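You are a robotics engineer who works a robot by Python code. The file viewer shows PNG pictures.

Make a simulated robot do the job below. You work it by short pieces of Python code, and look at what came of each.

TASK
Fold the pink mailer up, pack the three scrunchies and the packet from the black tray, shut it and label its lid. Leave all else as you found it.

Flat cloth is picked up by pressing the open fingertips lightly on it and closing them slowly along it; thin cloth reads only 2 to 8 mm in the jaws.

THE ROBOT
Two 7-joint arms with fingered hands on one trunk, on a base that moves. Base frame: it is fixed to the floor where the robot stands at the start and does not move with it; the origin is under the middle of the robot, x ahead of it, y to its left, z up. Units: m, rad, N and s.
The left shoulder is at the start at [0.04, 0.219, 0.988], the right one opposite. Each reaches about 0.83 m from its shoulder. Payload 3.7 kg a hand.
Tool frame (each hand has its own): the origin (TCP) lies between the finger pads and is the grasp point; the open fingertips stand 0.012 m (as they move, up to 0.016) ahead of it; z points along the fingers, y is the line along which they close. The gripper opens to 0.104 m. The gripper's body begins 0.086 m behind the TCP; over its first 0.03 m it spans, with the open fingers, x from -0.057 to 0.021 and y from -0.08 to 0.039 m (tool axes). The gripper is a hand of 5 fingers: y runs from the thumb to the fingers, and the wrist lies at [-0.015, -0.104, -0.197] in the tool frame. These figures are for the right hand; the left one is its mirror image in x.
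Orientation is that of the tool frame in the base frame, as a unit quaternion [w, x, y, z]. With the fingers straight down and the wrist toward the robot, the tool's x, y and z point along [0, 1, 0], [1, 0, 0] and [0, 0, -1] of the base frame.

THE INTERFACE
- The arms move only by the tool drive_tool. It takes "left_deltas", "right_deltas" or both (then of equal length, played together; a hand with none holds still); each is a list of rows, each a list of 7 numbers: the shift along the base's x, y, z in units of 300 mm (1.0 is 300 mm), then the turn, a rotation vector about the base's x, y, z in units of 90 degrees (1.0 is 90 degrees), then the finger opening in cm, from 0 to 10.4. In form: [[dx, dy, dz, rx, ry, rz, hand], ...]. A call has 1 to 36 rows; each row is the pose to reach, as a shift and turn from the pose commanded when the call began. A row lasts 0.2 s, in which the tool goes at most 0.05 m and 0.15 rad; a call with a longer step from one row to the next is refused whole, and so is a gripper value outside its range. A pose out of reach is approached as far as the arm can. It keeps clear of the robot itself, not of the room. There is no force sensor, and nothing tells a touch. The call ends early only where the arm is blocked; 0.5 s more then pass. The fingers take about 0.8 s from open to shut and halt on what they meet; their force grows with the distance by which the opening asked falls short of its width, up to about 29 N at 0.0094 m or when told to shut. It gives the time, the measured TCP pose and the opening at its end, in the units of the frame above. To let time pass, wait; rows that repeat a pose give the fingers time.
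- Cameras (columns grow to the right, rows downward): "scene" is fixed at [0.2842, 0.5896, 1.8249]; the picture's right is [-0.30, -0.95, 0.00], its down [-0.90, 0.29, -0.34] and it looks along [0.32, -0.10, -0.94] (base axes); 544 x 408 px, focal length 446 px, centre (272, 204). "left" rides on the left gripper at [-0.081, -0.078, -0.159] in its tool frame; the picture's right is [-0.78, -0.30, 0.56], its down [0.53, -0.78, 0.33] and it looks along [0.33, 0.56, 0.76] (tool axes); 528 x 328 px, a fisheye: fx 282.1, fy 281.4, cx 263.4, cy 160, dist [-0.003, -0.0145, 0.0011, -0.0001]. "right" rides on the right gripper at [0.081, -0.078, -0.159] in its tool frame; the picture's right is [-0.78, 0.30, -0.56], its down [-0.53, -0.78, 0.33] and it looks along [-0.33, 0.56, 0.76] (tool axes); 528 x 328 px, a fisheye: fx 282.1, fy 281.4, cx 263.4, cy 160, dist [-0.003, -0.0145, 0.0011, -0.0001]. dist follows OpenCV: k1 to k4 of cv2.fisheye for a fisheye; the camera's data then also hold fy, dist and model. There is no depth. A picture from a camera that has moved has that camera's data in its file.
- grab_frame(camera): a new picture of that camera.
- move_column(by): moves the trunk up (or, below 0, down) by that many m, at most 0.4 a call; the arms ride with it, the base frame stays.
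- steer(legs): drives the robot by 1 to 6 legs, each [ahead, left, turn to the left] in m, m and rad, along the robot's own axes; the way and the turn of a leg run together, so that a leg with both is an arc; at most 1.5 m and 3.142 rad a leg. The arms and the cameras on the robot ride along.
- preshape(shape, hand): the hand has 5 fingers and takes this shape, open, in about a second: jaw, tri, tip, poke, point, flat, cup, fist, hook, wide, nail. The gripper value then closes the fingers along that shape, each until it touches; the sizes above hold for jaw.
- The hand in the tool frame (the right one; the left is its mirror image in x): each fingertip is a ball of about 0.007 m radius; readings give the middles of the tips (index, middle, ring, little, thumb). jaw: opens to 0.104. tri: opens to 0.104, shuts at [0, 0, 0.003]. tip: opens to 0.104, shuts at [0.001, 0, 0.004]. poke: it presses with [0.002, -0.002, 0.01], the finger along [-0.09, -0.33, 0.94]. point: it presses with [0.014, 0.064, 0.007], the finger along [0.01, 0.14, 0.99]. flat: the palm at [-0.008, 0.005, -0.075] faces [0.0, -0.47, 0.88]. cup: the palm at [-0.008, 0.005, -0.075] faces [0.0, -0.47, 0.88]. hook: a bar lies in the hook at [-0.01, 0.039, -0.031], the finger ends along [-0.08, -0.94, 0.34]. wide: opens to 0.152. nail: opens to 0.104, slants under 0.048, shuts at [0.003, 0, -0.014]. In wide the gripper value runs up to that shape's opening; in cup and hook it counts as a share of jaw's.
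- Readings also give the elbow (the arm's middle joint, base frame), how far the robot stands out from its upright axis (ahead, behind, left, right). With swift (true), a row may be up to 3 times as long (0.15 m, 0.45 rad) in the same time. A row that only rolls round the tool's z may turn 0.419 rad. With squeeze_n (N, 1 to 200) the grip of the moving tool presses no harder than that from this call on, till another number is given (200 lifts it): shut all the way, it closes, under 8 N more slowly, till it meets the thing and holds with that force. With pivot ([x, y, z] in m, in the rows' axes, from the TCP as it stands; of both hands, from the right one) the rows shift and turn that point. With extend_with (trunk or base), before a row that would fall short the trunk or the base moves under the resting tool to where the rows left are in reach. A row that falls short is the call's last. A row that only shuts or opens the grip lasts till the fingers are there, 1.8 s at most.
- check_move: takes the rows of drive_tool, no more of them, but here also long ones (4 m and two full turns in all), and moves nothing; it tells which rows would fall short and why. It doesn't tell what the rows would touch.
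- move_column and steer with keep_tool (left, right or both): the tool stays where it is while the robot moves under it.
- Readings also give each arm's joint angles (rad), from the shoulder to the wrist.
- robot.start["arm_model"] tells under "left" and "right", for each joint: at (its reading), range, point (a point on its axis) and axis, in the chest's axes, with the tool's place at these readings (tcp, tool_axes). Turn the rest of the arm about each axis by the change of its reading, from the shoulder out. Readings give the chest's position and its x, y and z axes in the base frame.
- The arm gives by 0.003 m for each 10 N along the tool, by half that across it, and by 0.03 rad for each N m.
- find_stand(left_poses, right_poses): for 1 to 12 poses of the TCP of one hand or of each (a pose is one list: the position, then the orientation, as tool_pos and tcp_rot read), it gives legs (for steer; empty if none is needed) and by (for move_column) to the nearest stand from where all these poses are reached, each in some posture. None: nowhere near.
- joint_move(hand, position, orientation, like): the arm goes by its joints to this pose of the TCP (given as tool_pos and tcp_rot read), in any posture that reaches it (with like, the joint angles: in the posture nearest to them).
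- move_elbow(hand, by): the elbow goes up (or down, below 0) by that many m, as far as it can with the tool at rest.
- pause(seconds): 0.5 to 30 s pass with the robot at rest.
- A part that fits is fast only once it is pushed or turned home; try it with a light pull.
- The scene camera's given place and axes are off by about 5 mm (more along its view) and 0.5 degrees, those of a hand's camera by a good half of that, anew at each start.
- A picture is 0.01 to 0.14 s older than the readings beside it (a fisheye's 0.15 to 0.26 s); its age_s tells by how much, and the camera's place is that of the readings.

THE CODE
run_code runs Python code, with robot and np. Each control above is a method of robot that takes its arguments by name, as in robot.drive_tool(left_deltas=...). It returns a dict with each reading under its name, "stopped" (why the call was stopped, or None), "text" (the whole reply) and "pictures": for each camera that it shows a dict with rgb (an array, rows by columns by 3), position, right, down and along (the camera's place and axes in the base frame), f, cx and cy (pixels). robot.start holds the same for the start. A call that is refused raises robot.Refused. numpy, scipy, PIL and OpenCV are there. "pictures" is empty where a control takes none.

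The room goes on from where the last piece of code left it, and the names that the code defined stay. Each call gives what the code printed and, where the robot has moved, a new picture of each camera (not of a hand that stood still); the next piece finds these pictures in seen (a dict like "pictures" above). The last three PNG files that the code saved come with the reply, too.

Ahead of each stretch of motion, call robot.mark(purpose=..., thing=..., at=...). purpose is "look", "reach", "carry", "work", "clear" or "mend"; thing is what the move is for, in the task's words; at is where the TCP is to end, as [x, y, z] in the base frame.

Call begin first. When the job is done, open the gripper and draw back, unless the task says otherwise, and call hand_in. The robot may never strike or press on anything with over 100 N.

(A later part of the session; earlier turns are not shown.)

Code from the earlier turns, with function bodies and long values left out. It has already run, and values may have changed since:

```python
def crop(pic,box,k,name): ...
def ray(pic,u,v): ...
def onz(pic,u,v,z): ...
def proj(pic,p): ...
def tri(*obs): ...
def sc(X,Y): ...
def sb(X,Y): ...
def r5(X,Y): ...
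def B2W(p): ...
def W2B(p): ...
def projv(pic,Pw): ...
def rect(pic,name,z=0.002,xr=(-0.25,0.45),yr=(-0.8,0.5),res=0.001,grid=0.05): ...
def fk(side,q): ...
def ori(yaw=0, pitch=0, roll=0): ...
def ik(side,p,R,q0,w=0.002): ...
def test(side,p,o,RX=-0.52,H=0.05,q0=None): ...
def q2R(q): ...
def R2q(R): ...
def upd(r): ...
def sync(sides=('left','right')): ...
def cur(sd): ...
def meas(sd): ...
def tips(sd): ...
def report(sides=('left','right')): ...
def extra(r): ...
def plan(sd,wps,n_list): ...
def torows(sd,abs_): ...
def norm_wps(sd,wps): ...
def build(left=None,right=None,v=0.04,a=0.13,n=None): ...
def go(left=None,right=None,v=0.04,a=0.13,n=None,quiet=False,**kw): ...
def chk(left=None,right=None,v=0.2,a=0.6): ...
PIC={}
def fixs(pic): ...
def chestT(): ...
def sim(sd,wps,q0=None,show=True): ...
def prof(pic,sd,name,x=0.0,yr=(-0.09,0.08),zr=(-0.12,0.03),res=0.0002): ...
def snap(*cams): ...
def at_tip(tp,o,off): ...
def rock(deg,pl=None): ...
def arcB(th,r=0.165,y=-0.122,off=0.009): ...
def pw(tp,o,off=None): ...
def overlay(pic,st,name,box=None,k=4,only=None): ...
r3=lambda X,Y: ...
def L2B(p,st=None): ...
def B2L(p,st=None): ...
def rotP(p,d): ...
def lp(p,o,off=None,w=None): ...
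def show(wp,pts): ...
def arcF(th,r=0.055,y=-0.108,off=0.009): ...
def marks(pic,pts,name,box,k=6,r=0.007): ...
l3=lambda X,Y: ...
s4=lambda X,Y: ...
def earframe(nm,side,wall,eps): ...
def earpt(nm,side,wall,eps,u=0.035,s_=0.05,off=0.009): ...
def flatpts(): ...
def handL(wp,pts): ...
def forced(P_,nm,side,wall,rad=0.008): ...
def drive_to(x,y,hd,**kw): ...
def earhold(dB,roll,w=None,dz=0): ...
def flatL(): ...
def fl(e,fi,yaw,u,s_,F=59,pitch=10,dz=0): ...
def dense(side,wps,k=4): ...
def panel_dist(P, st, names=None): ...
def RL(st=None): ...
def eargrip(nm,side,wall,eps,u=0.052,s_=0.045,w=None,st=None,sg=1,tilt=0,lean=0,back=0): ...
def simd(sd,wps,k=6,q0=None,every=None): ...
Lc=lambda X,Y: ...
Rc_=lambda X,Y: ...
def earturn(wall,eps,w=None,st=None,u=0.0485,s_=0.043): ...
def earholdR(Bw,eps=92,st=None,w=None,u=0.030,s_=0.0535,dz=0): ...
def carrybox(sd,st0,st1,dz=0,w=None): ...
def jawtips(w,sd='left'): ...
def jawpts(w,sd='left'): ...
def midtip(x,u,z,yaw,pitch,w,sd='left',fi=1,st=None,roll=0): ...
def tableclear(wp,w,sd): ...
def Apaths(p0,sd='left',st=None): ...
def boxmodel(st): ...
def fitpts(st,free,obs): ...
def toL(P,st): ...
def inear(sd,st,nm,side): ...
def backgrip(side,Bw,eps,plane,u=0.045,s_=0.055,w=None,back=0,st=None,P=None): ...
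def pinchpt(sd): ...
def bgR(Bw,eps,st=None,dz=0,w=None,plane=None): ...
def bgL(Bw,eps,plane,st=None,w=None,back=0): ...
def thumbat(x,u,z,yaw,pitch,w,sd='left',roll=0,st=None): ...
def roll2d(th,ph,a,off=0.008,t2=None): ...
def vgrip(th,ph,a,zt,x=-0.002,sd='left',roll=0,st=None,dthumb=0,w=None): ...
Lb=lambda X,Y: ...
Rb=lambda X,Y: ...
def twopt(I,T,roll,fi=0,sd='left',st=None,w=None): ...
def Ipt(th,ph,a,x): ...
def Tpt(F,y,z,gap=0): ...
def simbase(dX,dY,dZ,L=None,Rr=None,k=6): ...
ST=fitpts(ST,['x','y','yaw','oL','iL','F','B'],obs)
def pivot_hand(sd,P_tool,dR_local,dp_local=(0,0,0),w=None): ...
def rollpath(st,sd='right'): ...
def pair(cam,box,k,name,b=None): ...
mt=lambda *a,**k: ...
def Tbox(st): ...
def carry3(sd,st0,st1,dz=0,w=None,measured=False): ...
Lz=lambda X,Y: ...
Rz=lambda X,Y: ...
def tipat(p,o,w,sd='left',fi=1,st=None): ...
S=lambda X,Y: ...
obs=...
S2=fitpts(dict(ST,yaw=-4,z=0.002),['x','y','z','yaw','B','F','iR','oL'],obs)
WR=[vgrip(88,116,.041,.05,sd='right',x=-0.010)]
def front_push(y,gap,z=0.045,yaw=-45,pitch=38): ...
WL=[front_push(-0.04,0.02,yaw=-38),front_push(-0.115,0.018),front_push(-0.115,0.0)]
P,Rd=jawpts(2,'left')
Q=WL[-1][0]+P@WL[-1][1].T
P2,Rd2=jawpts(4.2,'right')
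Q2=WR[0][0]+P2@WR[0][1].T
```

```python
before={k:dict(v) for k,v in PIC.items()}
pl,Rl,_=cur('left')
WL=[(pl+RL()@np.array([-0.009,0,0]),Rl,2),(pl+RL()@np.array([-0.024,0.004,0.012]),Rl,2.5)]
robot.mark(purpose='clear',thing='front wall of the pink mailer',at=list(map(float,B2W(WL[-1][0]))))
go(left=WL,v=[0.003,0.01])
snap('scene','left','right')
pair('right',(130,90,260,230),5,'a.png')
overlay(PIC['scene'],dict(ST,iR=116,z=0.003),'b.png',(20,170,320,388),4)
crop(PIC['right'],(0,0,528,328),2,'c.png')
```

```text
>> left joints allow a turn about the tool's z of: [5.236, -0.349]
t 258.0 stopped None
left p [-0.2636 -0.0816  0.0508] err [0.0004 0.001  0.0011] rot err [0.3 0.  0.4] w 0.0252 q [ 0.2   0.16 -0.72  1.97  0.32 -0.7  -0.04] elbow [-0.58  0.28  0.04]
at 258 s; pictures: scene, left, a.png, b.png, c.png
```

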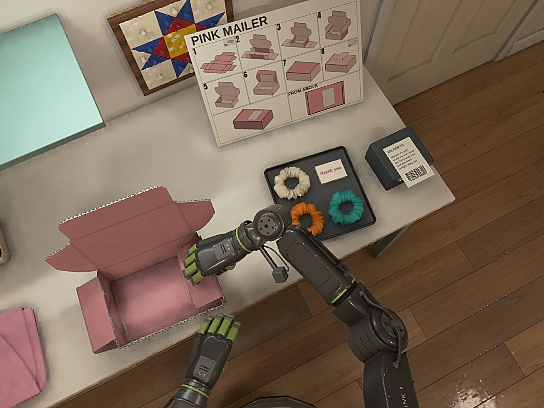

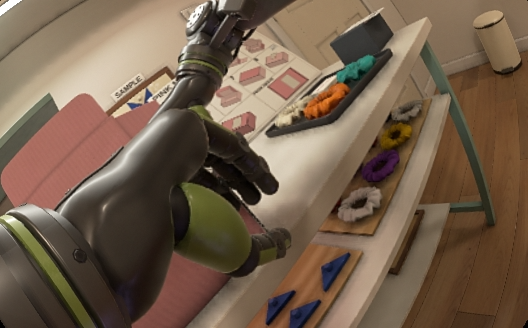

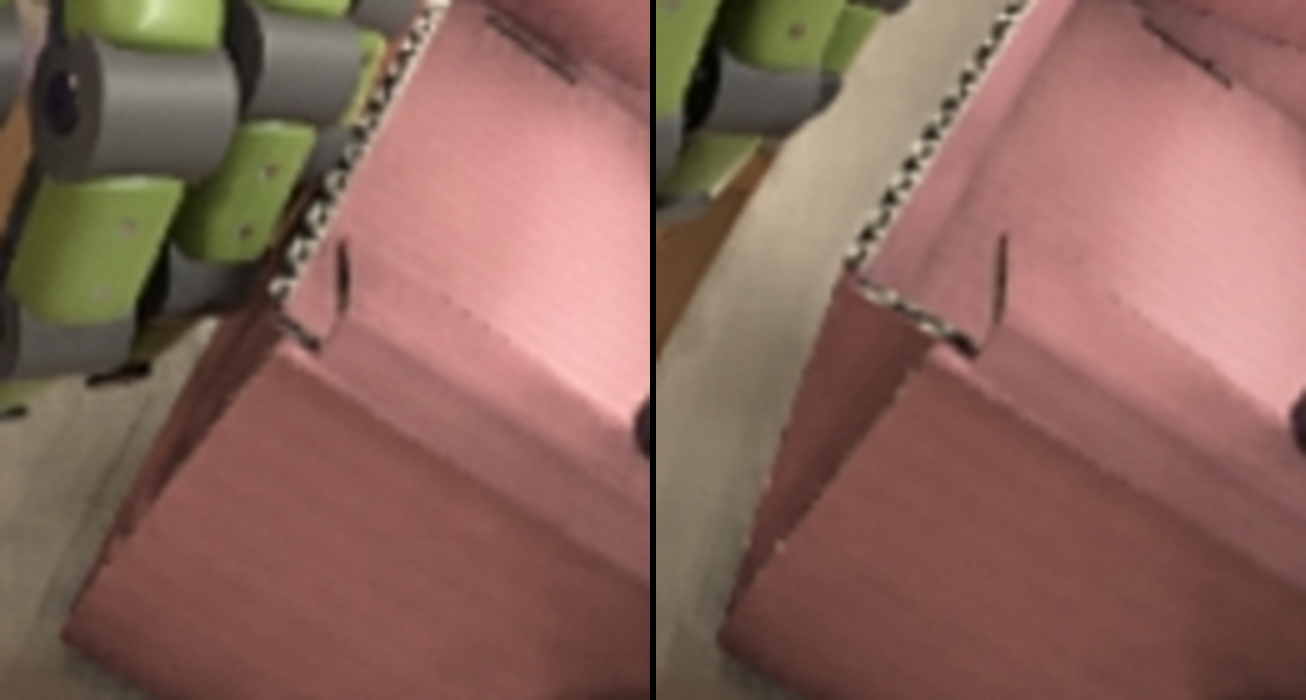

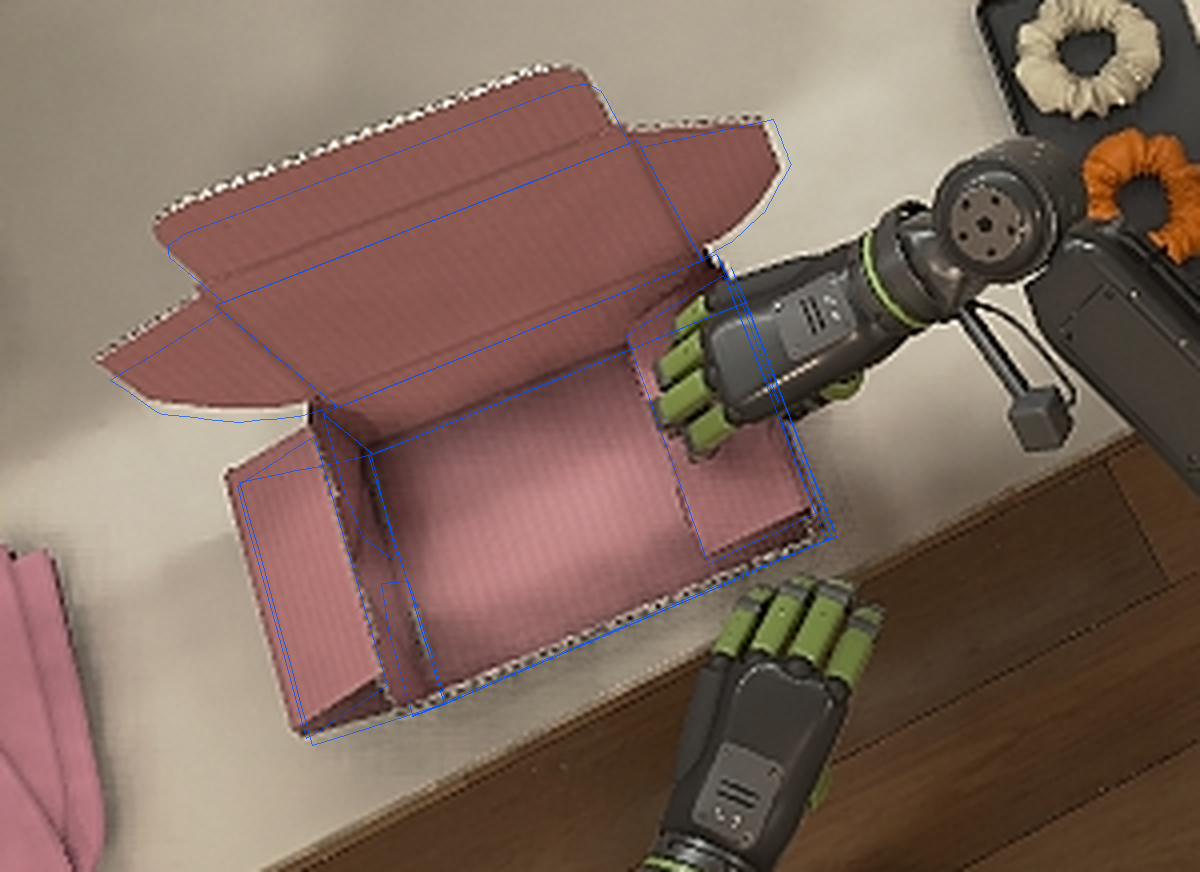

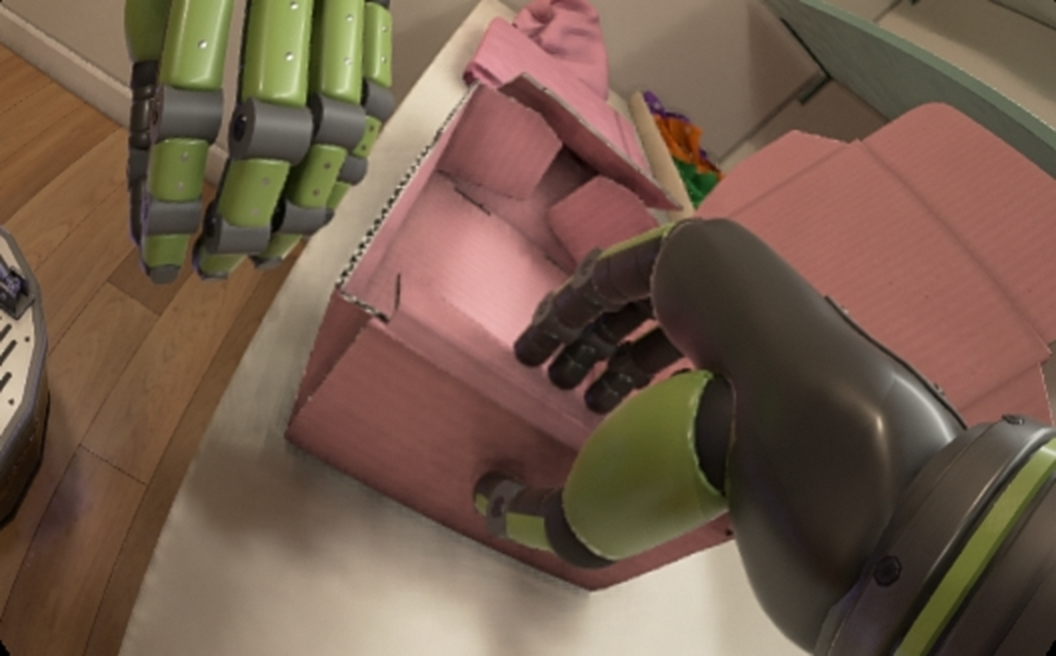

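```python
obs=[(*S(95,358),'dL',4),(*S(403,712),'F',2),(*S(823,537),'F',3),(*S(707,252),'B',3),(*S(310,402),'B',2),(*S(227,472),'oL',2),(*S(299,737),'oL',3),(*S(706,558),'iR',3),(*S(197,292),'lid',2),(*S(620,124),'lid',3),
(*Rc_(286,435),'oR',0),(*Rc_(338,287),'F',3),(*Rc_(373,318),'oR',3),(*Rc_(441,174),'base',3),(*Rc_(590,590),'oR',1),(*Rc_(862,141),'lid',2),(*Rc_(477,84),'F',2),(*Rc_(398,273),'iR',3)]
S2=fitpts(dict(ST,z=0.003,iR=118),['x','y','z','yaw','B','F','iR','oR','oL','lid'],obs);ST.update(S2);ZB=ST['z'];ST['z']=0
top=B2L(boxmodel(dict(ST,z=0.003))['tuck'][4:6]);print(top.round(3),B2L(tips('right')).round(4))
xt,zt=top[0,0],top[0,2]
WL=[(np.array([-0.27,-0.03,0.17]),ori(-42,38,0),4),(np.array([-0.17,0.0,0.29]),ori(-30,38,0),6),tipat((xt-0.02,-0.045,zt+0.035),(-20,35,0),6),tipat((xt+0.022,-0.045,zt+0.02),(-18,33,0),6),tipat((xt+0.02,-0.045,zt-0.022),(-18,30,0),6)]
simd('left',WL)
P2,Rd2=jawpts(4.2,'right');c=cur('right');Q2=c[0]+P2@c[1].T
for w in dense('left',[cur('left')]+WL,3):
    P,Rd=jawpts(6,'left');Q=w[0]+P@w[1].T;print(panel_dist(B2L(Q),dict(ST,z=0.003),['F','tuck','lid','dR']),(np.linalg.norm(Q[:,None]-Q2[None],axis=2)-Rd[:,None]-Rd2[None]).min().round(3))
```

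```text
{'x': -0.1075, 'y': 0.0187, 'z': 0.002, 'yaw': -4.3239, 'B': 80.7984, 'F': 79.5961, 'iR': 122.5495, 'oR': 88.2224, 'oL': 35.6457, 'lid': -1.348} res [ 1.7  0.4 -0.2 -0.1 -1.5  0.6  0.6 -0.9  1.1  0.1  0.8  0.6  0.1 -0.1  0.1 -0.2  2.1 -1.9  1.6  0.2  0.2 -0.9 -0.2 -0.2  1.1  0.4 -4.2 -0.9  0.
 -1.4 -2.9  0.8  1.1 -0.8  0.7  0.5]
[[ 0.128  0.091  0.292]
 [ 0.128 -0.091  0.292]] [[-0.0208 -0.0777  0.0676]
 [-0.0039 -0.0782  0.068 ]
 [ 0.0137 -0.0818  0.0711]
 [ 0.0276 -0.085   0.082 ]
 [-0.0134 -0.1304  0.0494]]
left [-0.27 -0.03  0.17] [ 0.32  0.14 -0.57  2.31  0.29 -1.15  0.11] e 0.0 elb [-0.54  0.27  0.05] wr [-0.41  0.12  0.26]
left [-0.17  0.    0.29] [ 0.76  0.   -0.43  2.08  0.27 -1.43  0.2 ] e 0.0 elb [-0.43  0.23  0.12] wr [-0.34  0.11  0.38]
left [-0.037 -0.031  0.309] [ 1.05 -0.12 -0.41  1.46  0.21 -1.19  0.18] e 0.0 elb [-0.38  0.19  0.2 ] wr [-0.21  0.06  0.41]
left [ 0.004 -0.035  0.295] [ 1.13 -0.15 -0.41  1.22  0.19 -1.08  0.18] e 0.0 elb [-0.37  0.18  0.23] wr [-0.17  0.05  0.4 ]
left [ 0.001 -0.035  0.255] [ 1.08 -0.15 -0.42  1.21  0.19 -1.07  0.17] e 0.0 elb [-0.38  0.18  0.21] wr [-0.17  0.05  0.37]
{'F': (0.042, 14), 'lid': (0.203, 14), 'dR': (0.203, 14), 'tuck': (0.243, 25)} 0.071
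{'F': (0.08, 7), 'lid': (0.213, 14), 'dR': (0.216, 14), 'tuck': (0.237, 21)} 0.078
{'F': (0.113, 28), 'lid': (0.224, 14), 'dR': (0.23, 14), 'tuck': (0.234, 21)} 0.097
{'F': (0.123, 28), 'lid': (0.2, 14), 'dR': (0.21, 14), 'tuck': (0.202, 14)} 0.099
{'F': (0.15, 28), 'lid': (0.176, 14), 'dR': (0.194, 7), 'tuck': (0.176, 14)} 0.12
{'F': (0.187, 28), 'lid': (0.164, 14), 'dR': (0.187, 7), 'tuck': (0.152, 14)} 0.144
{'F': (0.2, 28), 'lid': (0.132, 14), 'dR': (0.155, 0), 'tuck': (0.109, 14)} 0.133
{'F': (0.221, 28), 'lid': (0.11, 7), 'dR': (0.13, 0), 'tuck': (0.069, 14)} 0.132
{'F': (0.248, 28), 'lid': (0.092, 28), 'dR': (0.12, 0), 'tuck': (0.04, 7)} 0.14
{'F': (0.252, 28), 'lid': (0.079, 28), 'dR': (0.111, 28), 'tuck': (0.031, 7)} 0.139
{'F': (0.257, 28), 'lid': (0.067, 28), 'dR': (0.102, 28), 'tuck': (0.026, 0)} 0.139
{'F': (0.263, 28), 'lid': (0.056, 28), 'dR': (0.095, 28), 'tuck': (0.026, 0)} 0.14
{'F': (0.253, 28), 'lid': (0.046, 28), 'dR': (0.088, 28), 'tuck': (0.017, 0)} 0.13
{'F': (0.243, 28), 'lid': (0.039, 28), 'dR': (0.084, 28), 'tuck': (0.014, 1)} 0.12
{'F': (0.233, 28), 'lid': (0.035, 28), 'dR': (0.076, 0), 'tuck': (0.012, 2)} 0.111
at 258 s; pictures: none, as the robot has not moved
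```

```python
before={k:dict(v) for k,v in PIC.items()}
robot.mark(purpose='reach',thing='lid of the pink mailer',at=list(map(float,B2W(WL[-1][0]))))
go(left=WL,v=[0.045,0.045,0.04,0.025,0.02],quiet=True)
W2=[tipat((xt-0.02,-0.045,zt-0.019),(-18,30,0),6),tipat((xt-0.06,-0.045,zt-0.02),(-18,30,0),6)]
robot.mark(purpose='mend',thing='back wall of the pink mailer',at=list(map(float,B2W(W2[-1][0]))))
go(left=W2,v=0.012)
snap('scene','left','right')
overlay(PIC['scene'],dict(ST,z=0.003,B=88,lid=10),'a.png',(20,170,320,388),4)
crop(PIC['left'],(0,0,528,328),2,'b.png')
overlay(PIC['right'],dict(ST,z=0.003,B=88,lid=10),'c.png',None,2)
```

```text
>> left joints allow a turn about the tool's z of: [1.222, -1.396]
>> left joints allow a turn about the tool's z of: [2.094, -1.571]
t 263.6 stopped None
left p [-0.0787 -0.0273  0.2559] err [-0.0003  0.0013 -0.0009] rot err [ 0.3 -0.4  0.2] w 0.06 q [ 1.11  0.16 -0.83  1.64  0.32 -1.24  0.62] elbow [-0.37  0.27  0.22]
at 264 s; pictures: scene, left, a.png, b.png, c.png
```

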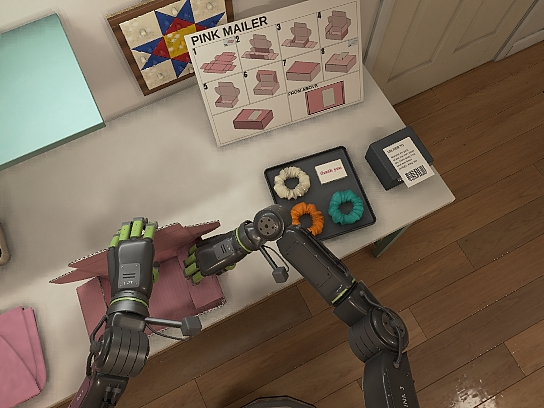

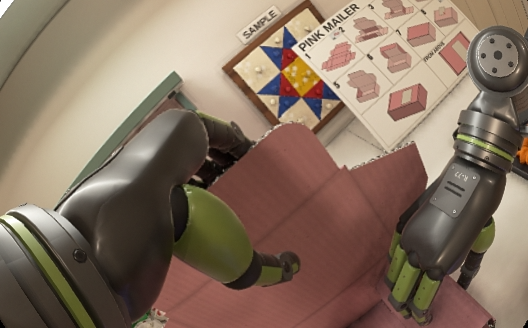

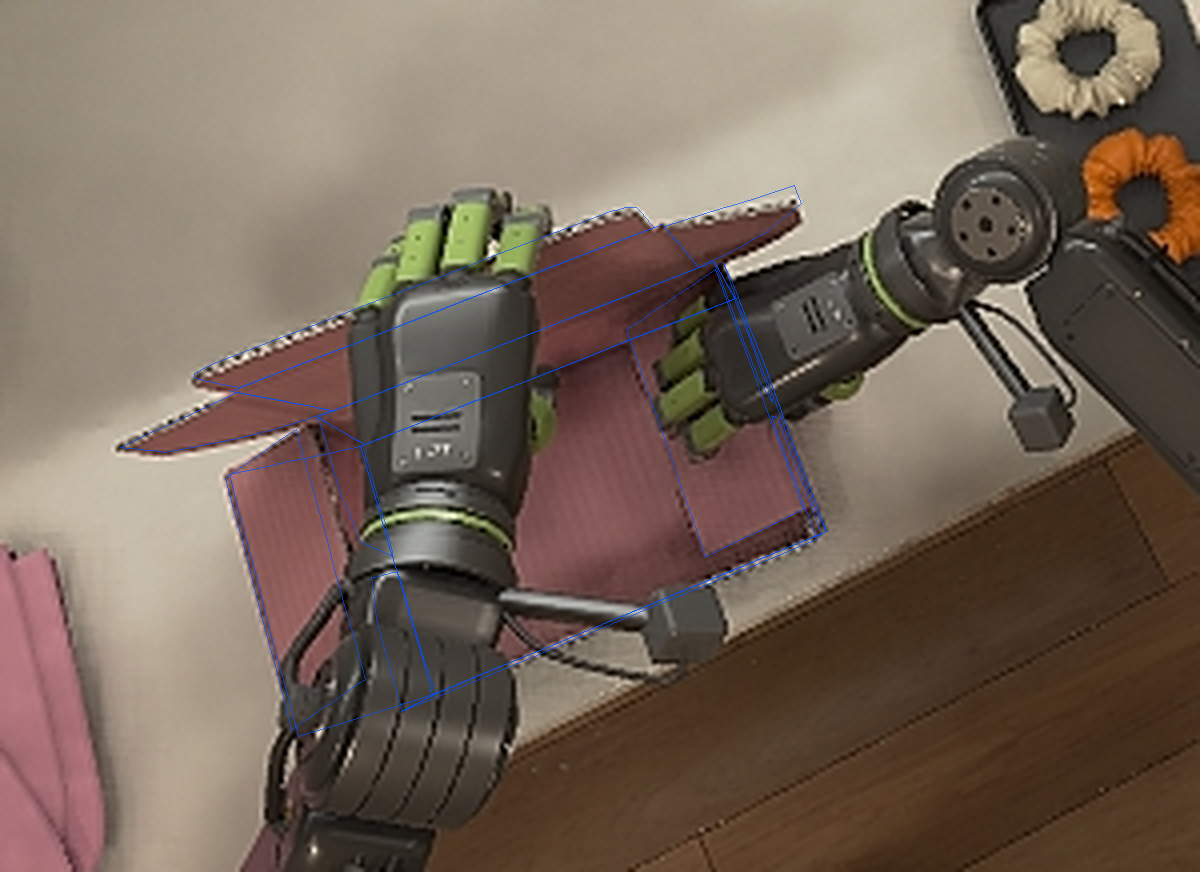

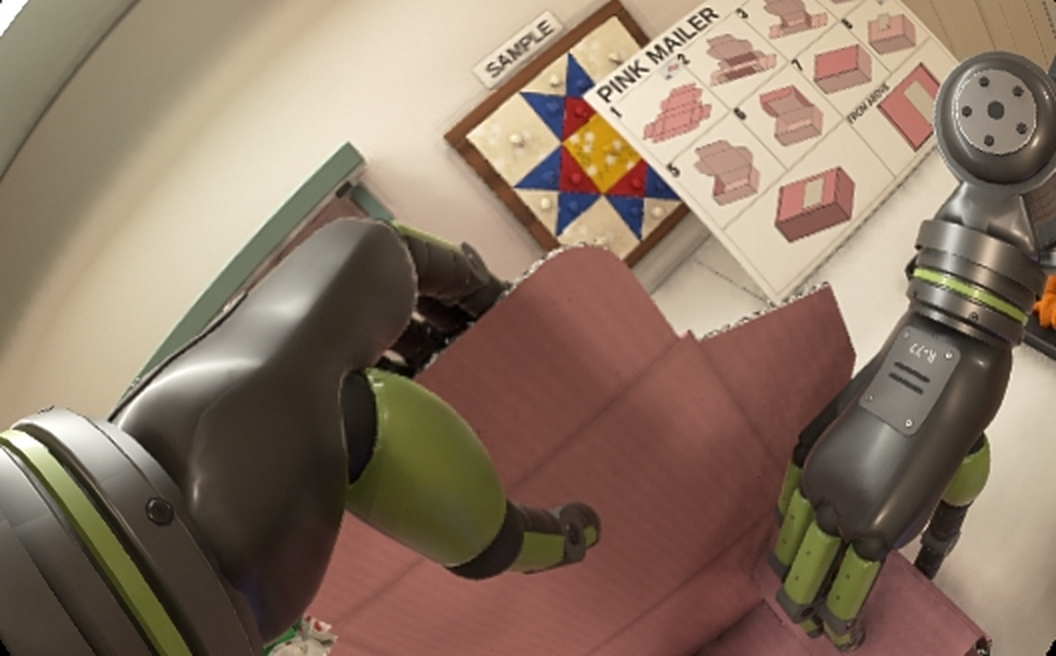

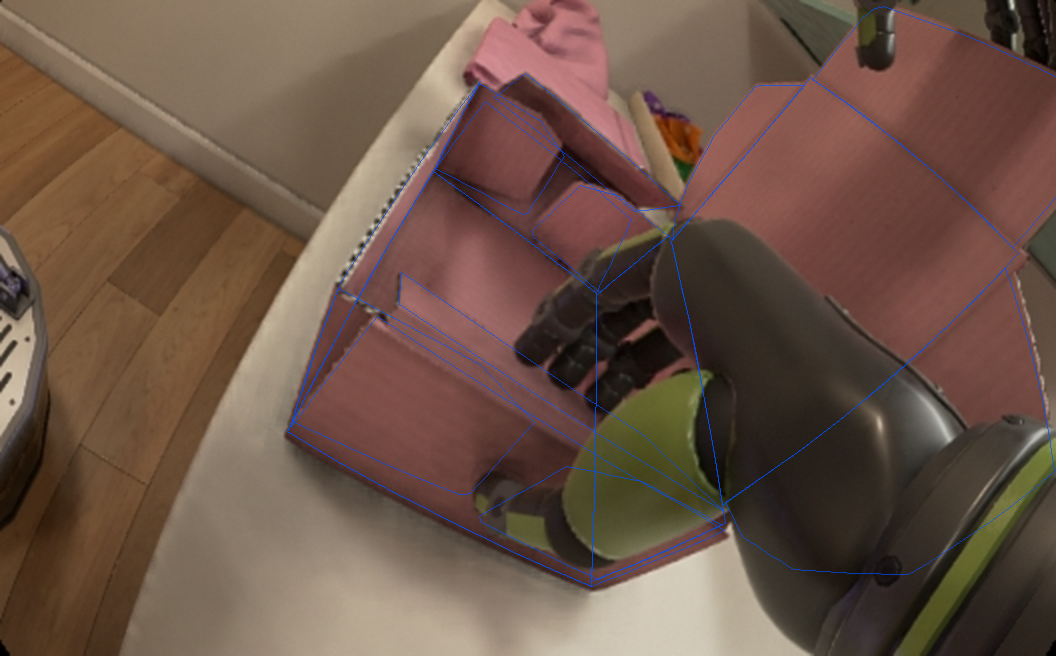

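```python
ST.update(B=88,lid=10)
before={k:dict(v) for k,v in PIC.items()}
up=lambda w,dz=0.002:(w[0]+[0,0,dz],w[1],w[2])
WR=[up(vgrip(*a,sd='right',x=-0.0134)) for a in [(88,136,.039,.046),(88,150,.039,.044),(89,164,.039,.041)]]
WR.append((L2B([-0.0134,-0.1175,0.045]),RL()@ori(90,0,0),0))
robot.mark(purpose='work',thing='right inner wall of the pink mailer',at=list(map(float,B2W(WR[-1][0]))))
go(right=WR+[None],v=0.02,a=0.1,n=[2,1,1,1,2])
snap('scene','left','right')
print(B2L(tips('right')).round(4))
pair('right',(130,90,260,230),5,'a.png')
overlay(PIC['scene'],dict(ST,z=0.003,iR=175),'b.png',(20,170,320,388),4)
pair('left',(370,228,528,328),4,'c.png')
```

```text
(88, 136, 0.039) finger [0.0369 0.0578] thumb [-0.0096  0.046 ] w 3.3 pitch 14.2
(88, 150, 0.039) finger [0.031  0.0495] thumb [-0.0095  0.044 ] w 2.59 pitch 7.7
(89, 164, 0.039) finger [0.0242 0.0425] thumb [-0.0087  0.041 ] w 1.79 pitch 2.7
>> right joints allow a turn about the tool's z of: [2.618, -0.524]
t 265.6 stopped None
right p [-0.1277 -0.0924  0.0571] err [0.002  0.0051 0.0121] rot err [ 1.5 -0.6  0.5] w 0.0398 q [ 1.12  0.43 -0.97  1.06  1.6  -1.34 -1.07] elbow [-0.39 -0.32  0.22]
[[-0.0185 -0.0832  0.0533]
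 [-0.0014 -0.0804  0.0551]
 [ 0.0163 -0.0851  0.0584]
 [ 0.0299 -0.0872  0.0695]
 [-0.0113 -0.1329  0.0549]]
at 266 s; pictures: scene, right, a.png, b.png, c.png
```

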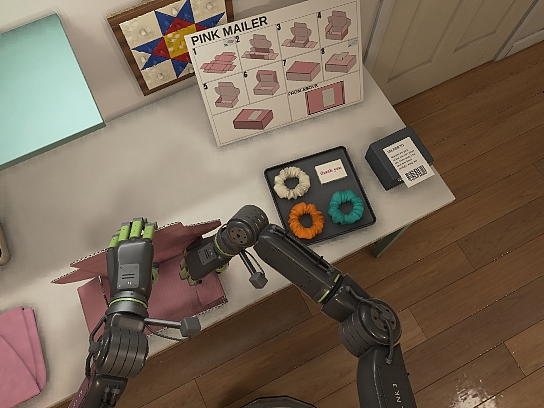

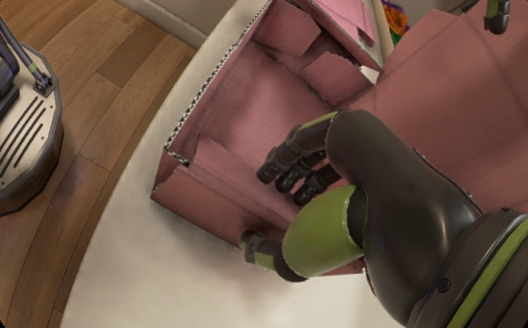

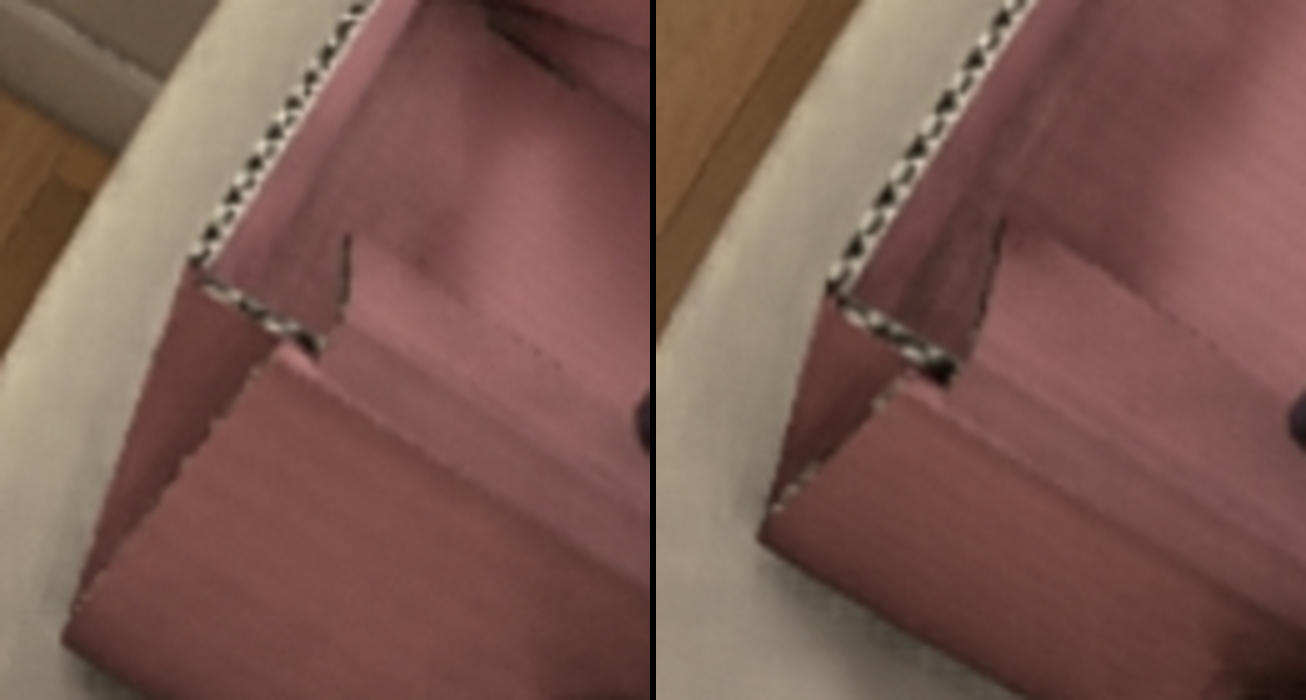

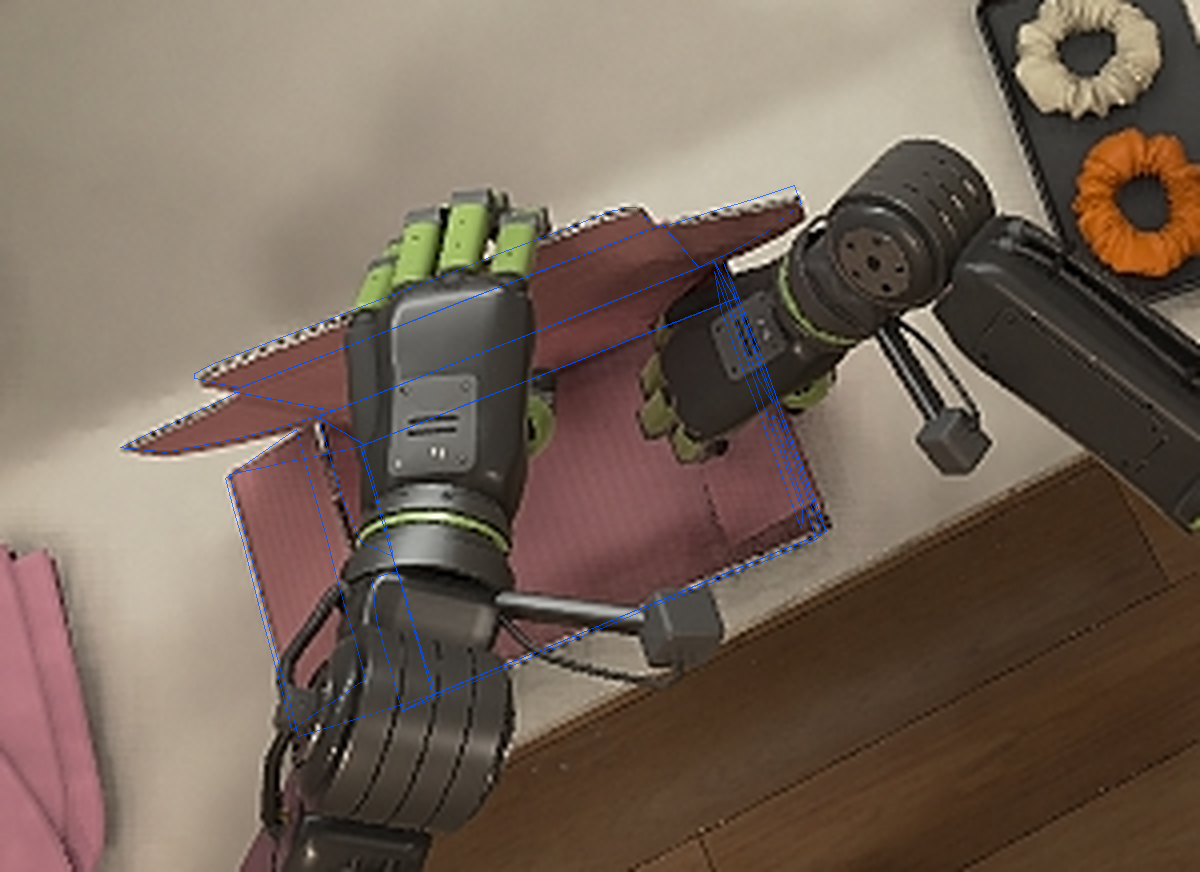

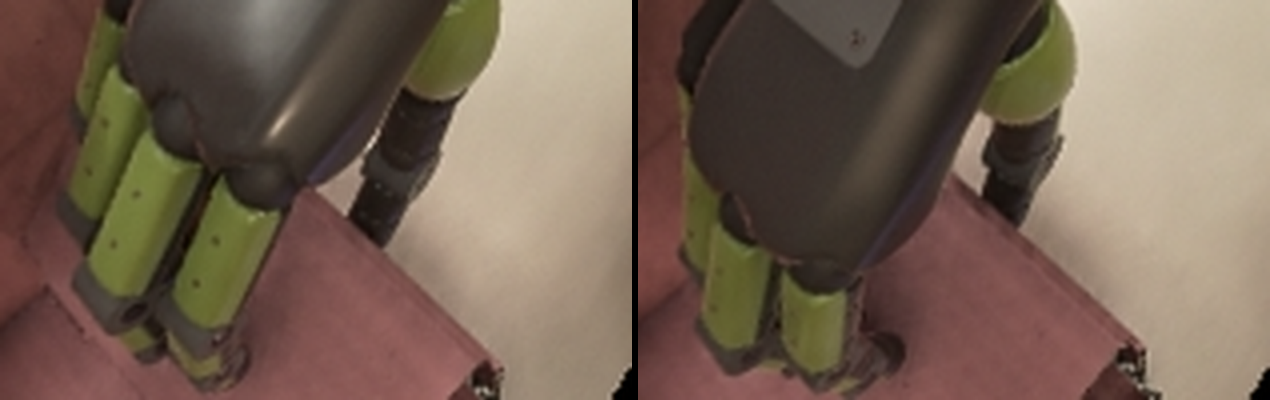

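```python
def IptR(th,ph,a,x): f=roll2d(th,ph,a);return [x,-.1195+f[0]-0.001,f[1]+0.002]
def TptR(F,y,z,gap=0): return Tpt(F,y,z,gap)
xi=-0.0185
spec=[(122,[-0.016,-0.1315,0.052],-3,80),(118,[-0.04,-0.142,0.056],-15,80),(118,[-0.075,-0.143,0.058],-25,80),(118,[-0.104,-0.128,0.06],-29,80),(118,TptR(80,-0.106,0.058,0.005),-31,80),(122,TptR(88,-0.106,0.057),-35,88),(132,TptR(88.5,-0.106,0.054),-42,88)]
G=[twopt(IptR(88,ph,.040,xi),T,r,sd='right') for ph,T,r,F in spec]
P2,Rd2=jawpts(6,'left');c=cur('left');Q2=c[0]+P2@c[1].T
for g,(ph,T,r,F) in zip(G,spec):
    P,Rd=jawpts(g[2],'right');Q=g[0]+P@g[1].T;s=dict(ST,iR=ph,F=F,z=0.002)
    print([panel_dist(B2L(Q[i:i+3]),s,['iR'])['iR'][0] for i in (0,7,14,21)],panel_dist(B2L(Q),s,['F','lid','dR']),(np.linalg.norm(Q[:,None]-Q2[None],axis=2)-Rd[:,None]-Rd2[None]).min().round(3))
simd('right',G)
chk(right=G,v=0.05,a=0.2)
```

```text
yaw,pitch,w [85.2 19.2  4. ]
yaw,pitch,w [62.5 15.8  5.4]
yaw,pitch,w [40.2 12.5  7.2]
yaw,pitch,w [22.5 10.2  8.4]
yaw,pitch,w [ 8.7 13.7  7.2]
yaw,pitch,w [ 9.5 15.3  5.9]
yaw,pitch,w [ 7.9 13.5  5.7]
[0.008, 0.007, 0.011, 0.02] {'F': (0.069, 0), 'lid': (0.043, 26), 'dR': (0.043, 27)} 0.09
[0.008, 0.008, 0.012, 0.024] {'F': (0.047, 30), 'lid': (0.059, 21), 'dR': (0.059, 21)} 0.091
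[0.008, 0.008, 0.014, 0.029] {'F': (0.022, 30), 'lid': (0.073, 21), 'dR': (0.073, 21)} 0.091
[0.008, 0.008, 0.014, 0.032] {'F': (0.02, 28), 'lid': (0.084, 21), 'dR': (0.084, 21)} 0.078
[0.008, 0.009, 0.014, 0.032] {'F': (0.013, 28), 'lid': (0.085, 18), 'dR': (0.089, 17)} 0.085
[0.008, 0.009, 0.014, 0.031] {'F': (0.008, 28), 'lid': (0.084, 18), 'dR': (0.089, 17)} 0.084
[0.007, 0.007, 0.012, 0.029] {'F': (0.008, 28), 'lid': (0.083, 18), 'dR': (0.09, 17)} 0.086
right [-0.13  -0.086  0.064] [ 0.94  0.52 -0.8   1.19  1.75 -1.17 -1.15] e 0.0 elb [-0.42 -0.35  0.19] wr [-0.15 -0.25  0.22]
right [-0.143 -0.09   0.068] [ 0.78  0.68 -0.83  1.73  1.07 -0.86 -0.41] e 0.0 elb [-0.47 -0.39  0.17] wr [-0.25 -0.21  0.23]
right [-0.162 -0.089  0.069] [ 0.67  0.53 -0.84  1.97  0.29 -1.22  0.16] e 0.0 elb [-0.47 -0.35  0.13] wr [-0.31 -0.13  0.23]
right [-0.176 -0.081  0.07 ] [ 0.69  0.33 -0.92  1.94 -0.05 -1.6   0.37] e 0.0 elb [-0.46 -0.29  0.11] wr [-0.33 -0.06  0.23]
right [-0.174 -0.07   0.069] [ 0.71  0.21 -0.98  1.83 -0.26 -1.73  0.5 ] e 0.0 elb [-0.45 -0.25  0.11] wr [-0.33 -0.01  0.22]
right [-0.167 -0.07   0.067] [ 0.72  0.21 -1.02  1.8  -0.29 -1.71  0.48] e 0.0 elb [-0.44 -0.25  0.11] wr [-0.33 -0.    0.21]
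right [-0.167 -0.071  0.062] [ 0.75  0.16 -1.08  1.7  -0.35 -1.78  0.45] e 0.0 elb [-0.44 -0.24  0.12] wr [-0.32  0.02  0.2 ]
every row is in reach
right fingertips at the last pose, as now bent (base frame): [[0.496, 0.697, 0.819], [0.5, 0.686, 0.831], [0.498, 0.674, 0.844], [0.494, 0.67, 0.862], [0.45, 0.676, 0.816]]
at 266 s; pictures: scene
```

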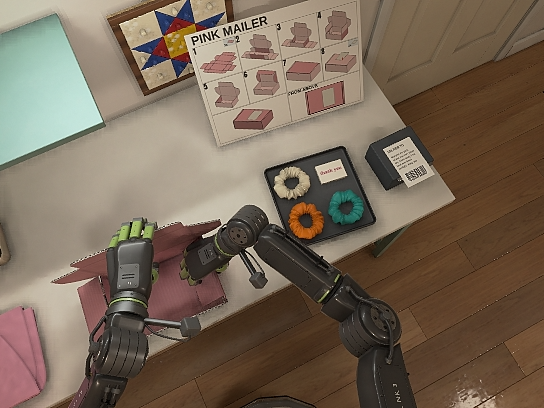

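```python
spec=[(124,[-0.015,-0.1315,0.053],-4,80),(119,[-0.04,-0.142,0.056],-18,80),(118,[-0.075,-0.143,0.058],-28,80),(118,[-0.104,-0.128,0.06],-32,80),(118,TptR(80,-0.106,0.058,0.006),-33,80)]
G=[twopt(IptR(88,ph,.040,xi),T,r,sd='right') for ph,T,r,F in spec]
pm,Rm=meas('right')
robot.mark(purpose='mend',thing='front wall of the pink mailer',at=list(map(float,B2W(G[-1][0]))))
go(right=[(pm-[0,0,0.002],Rm,3.95),(G[0][0],G[0][1],3.95)]+G[1:],v=0.02,a=0.13,n=[1,3,None,None,None,None],squeeze_n=8)
snap('scene','left','right')
print(B2L(tips('right')).round(4),np.round(IptR(88,118,.04,xi),4))
s=dict(ST,z=0.002,iR=118,F=80)
overlay(PIC['scene'],s,'a.png',(20,170,320,388),4)
overlay(PIC['left'],s,'b.png',None,2)
overlay(PIC['right'],s,'c.png',None,2)
```

```text
yaw,pitch,w [86.1 17.   3.9]
yaw,pitch,w [61.8 15.7  5.4]
yaw,pitch,w [39.5 13.1  7.2]
yaw,pitch,w [21.9 10.7  8.4]
yaw,pitch,w [ 8.  14.   7.3]
>> right joints allow a turn about the tool's z of: [1.222, -1.745]
t 269.5 stopped None
right p [-0.1733 -0.0673  0.0689] err [ 0.0007  0.0022 -0.0001] rot err [-0.1 -0.   0.2] w 0.0766 q [ 0.73  0.21 -1.01  1.82 -0.26 -1.76  0.51] elbow [-0.44 -0.25  0.12]
[[-0.0165 -0.0762  0.0699]
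 [-0.0147 -0.0893  0.0809]
 [-0.0158 -0.1026  0.0928]
 [-0.0171 -0.1088  0.1118]
 [-0.0957 -0.1043  0.0579]] [-0.0185 -0.0782  0.0716]
at 269 s; pictures: scene, right, a.png, b.png, c.png
```

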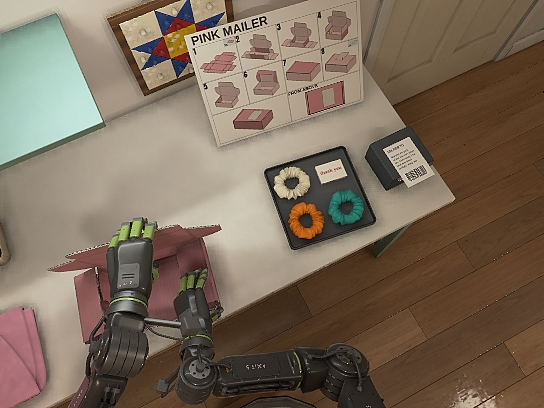

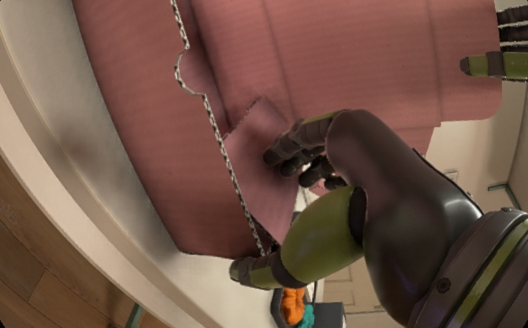

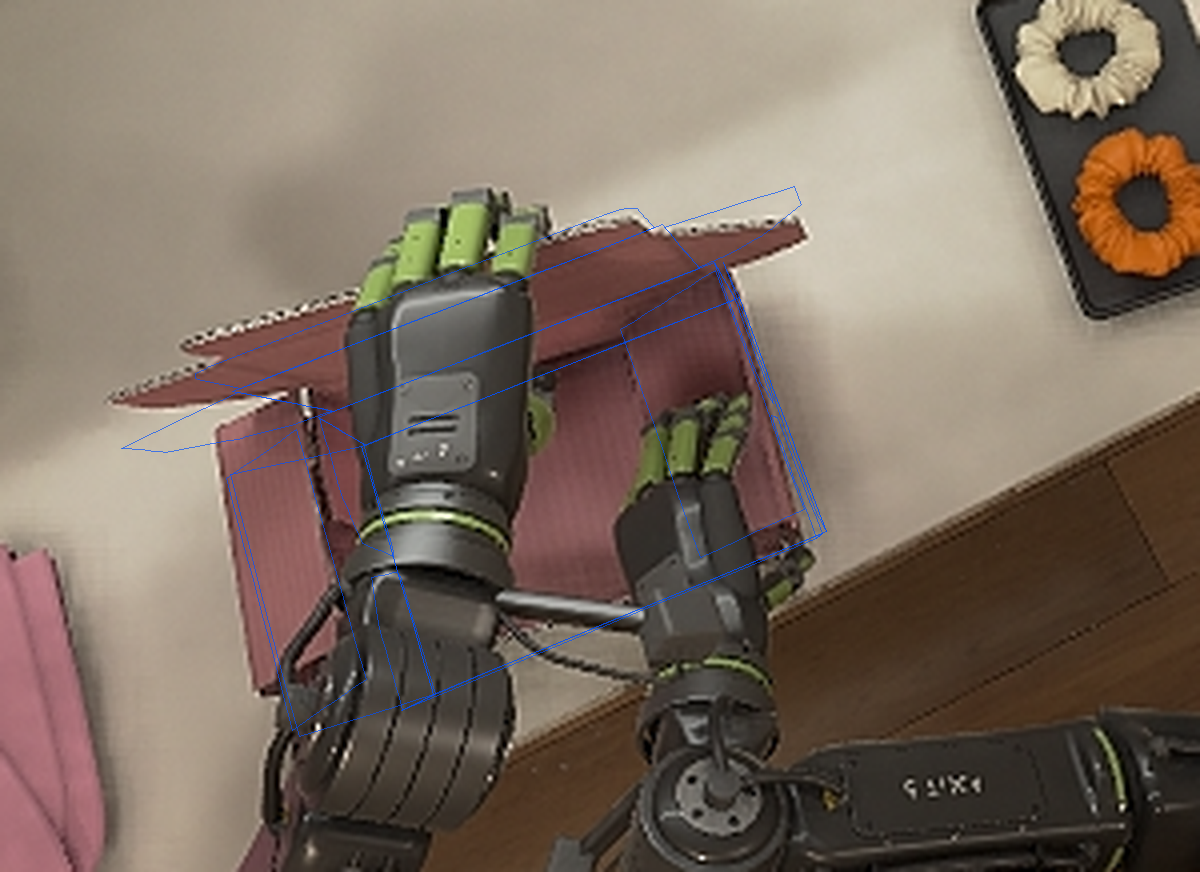

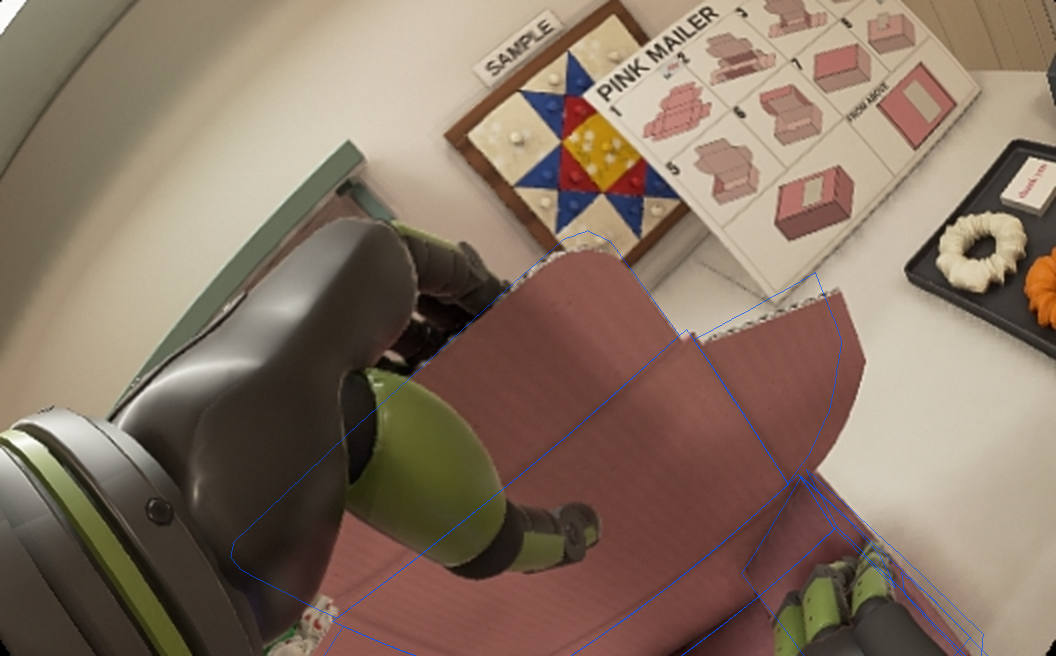

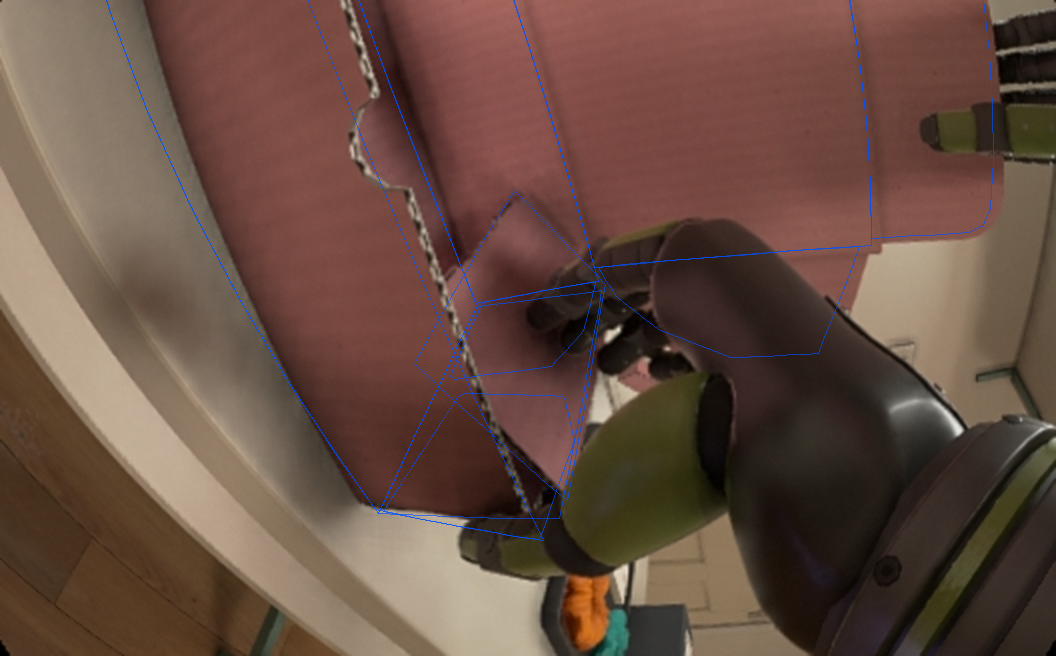

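```python
obs=[(*S(108,401),'dL',4),(*S(217,429),'oL',2),(*S(256,693),'oL',3),(*S(724,266),'B',3),(*S(661,229),'lid',3),(*S(800,540),'F',3),
(*Lc(692,338),'lid',3),(*Lc(336,618),'lid',2),(*Lc(812,470),'B',3),
(*Rc_(363,503),'F',0),(*Rc_(534,514),'F',3),(*Rc_(516,191),'iR',2),(*Rc_(881,250),'lid',3),(*Rc_(559,490),'iR',0)]
S2=fitpts(dict(ST,z=0.002,iR=118,F=80,yaw=-10),['x','y','yaw','B','F','iR','oR','lid','oL'],obs)
print(B2L(tips('right'),S2).round(4))
overlay(PIC['right'],S2,'c.png',(150,60,330,310),4,only=['F','iR','oR','B','base','eFR'])
overlay(PIC['scene'],S2,'a.png',(20,170,320,388),4)
```

```text
{'x': -0.0995, 'y': 0.0226, 'yaw': -9.5228, 'B': 88.4887, 'F': 83.359, 'iR': 118.5965, 'oR': 87.3529, 'lid': 10.8893, 'oL': 34.1531} res [ 2.   2.2  1.9  1.5  2.9  2.1 -1.   0.2  1.5  2.  -1.6  1.1  1.3 -1.2 -0.5 -7.6 -3.4  2.4 -1.7 -3.7  0.9  0.1  0.8  1.  -3.   0.8 -0.4 -0.9]
[[-0.0168 -0.0826  0.0699]
 [-0.0138 -0.0955  0.0809]
 [-0.0136 -0.1088  0.0928]
 [-0.0145 -0.115   0.1118]
 [-0.0931 -0.1177  0.0579]]
at 269 s; pictures: c.png, a.png
```

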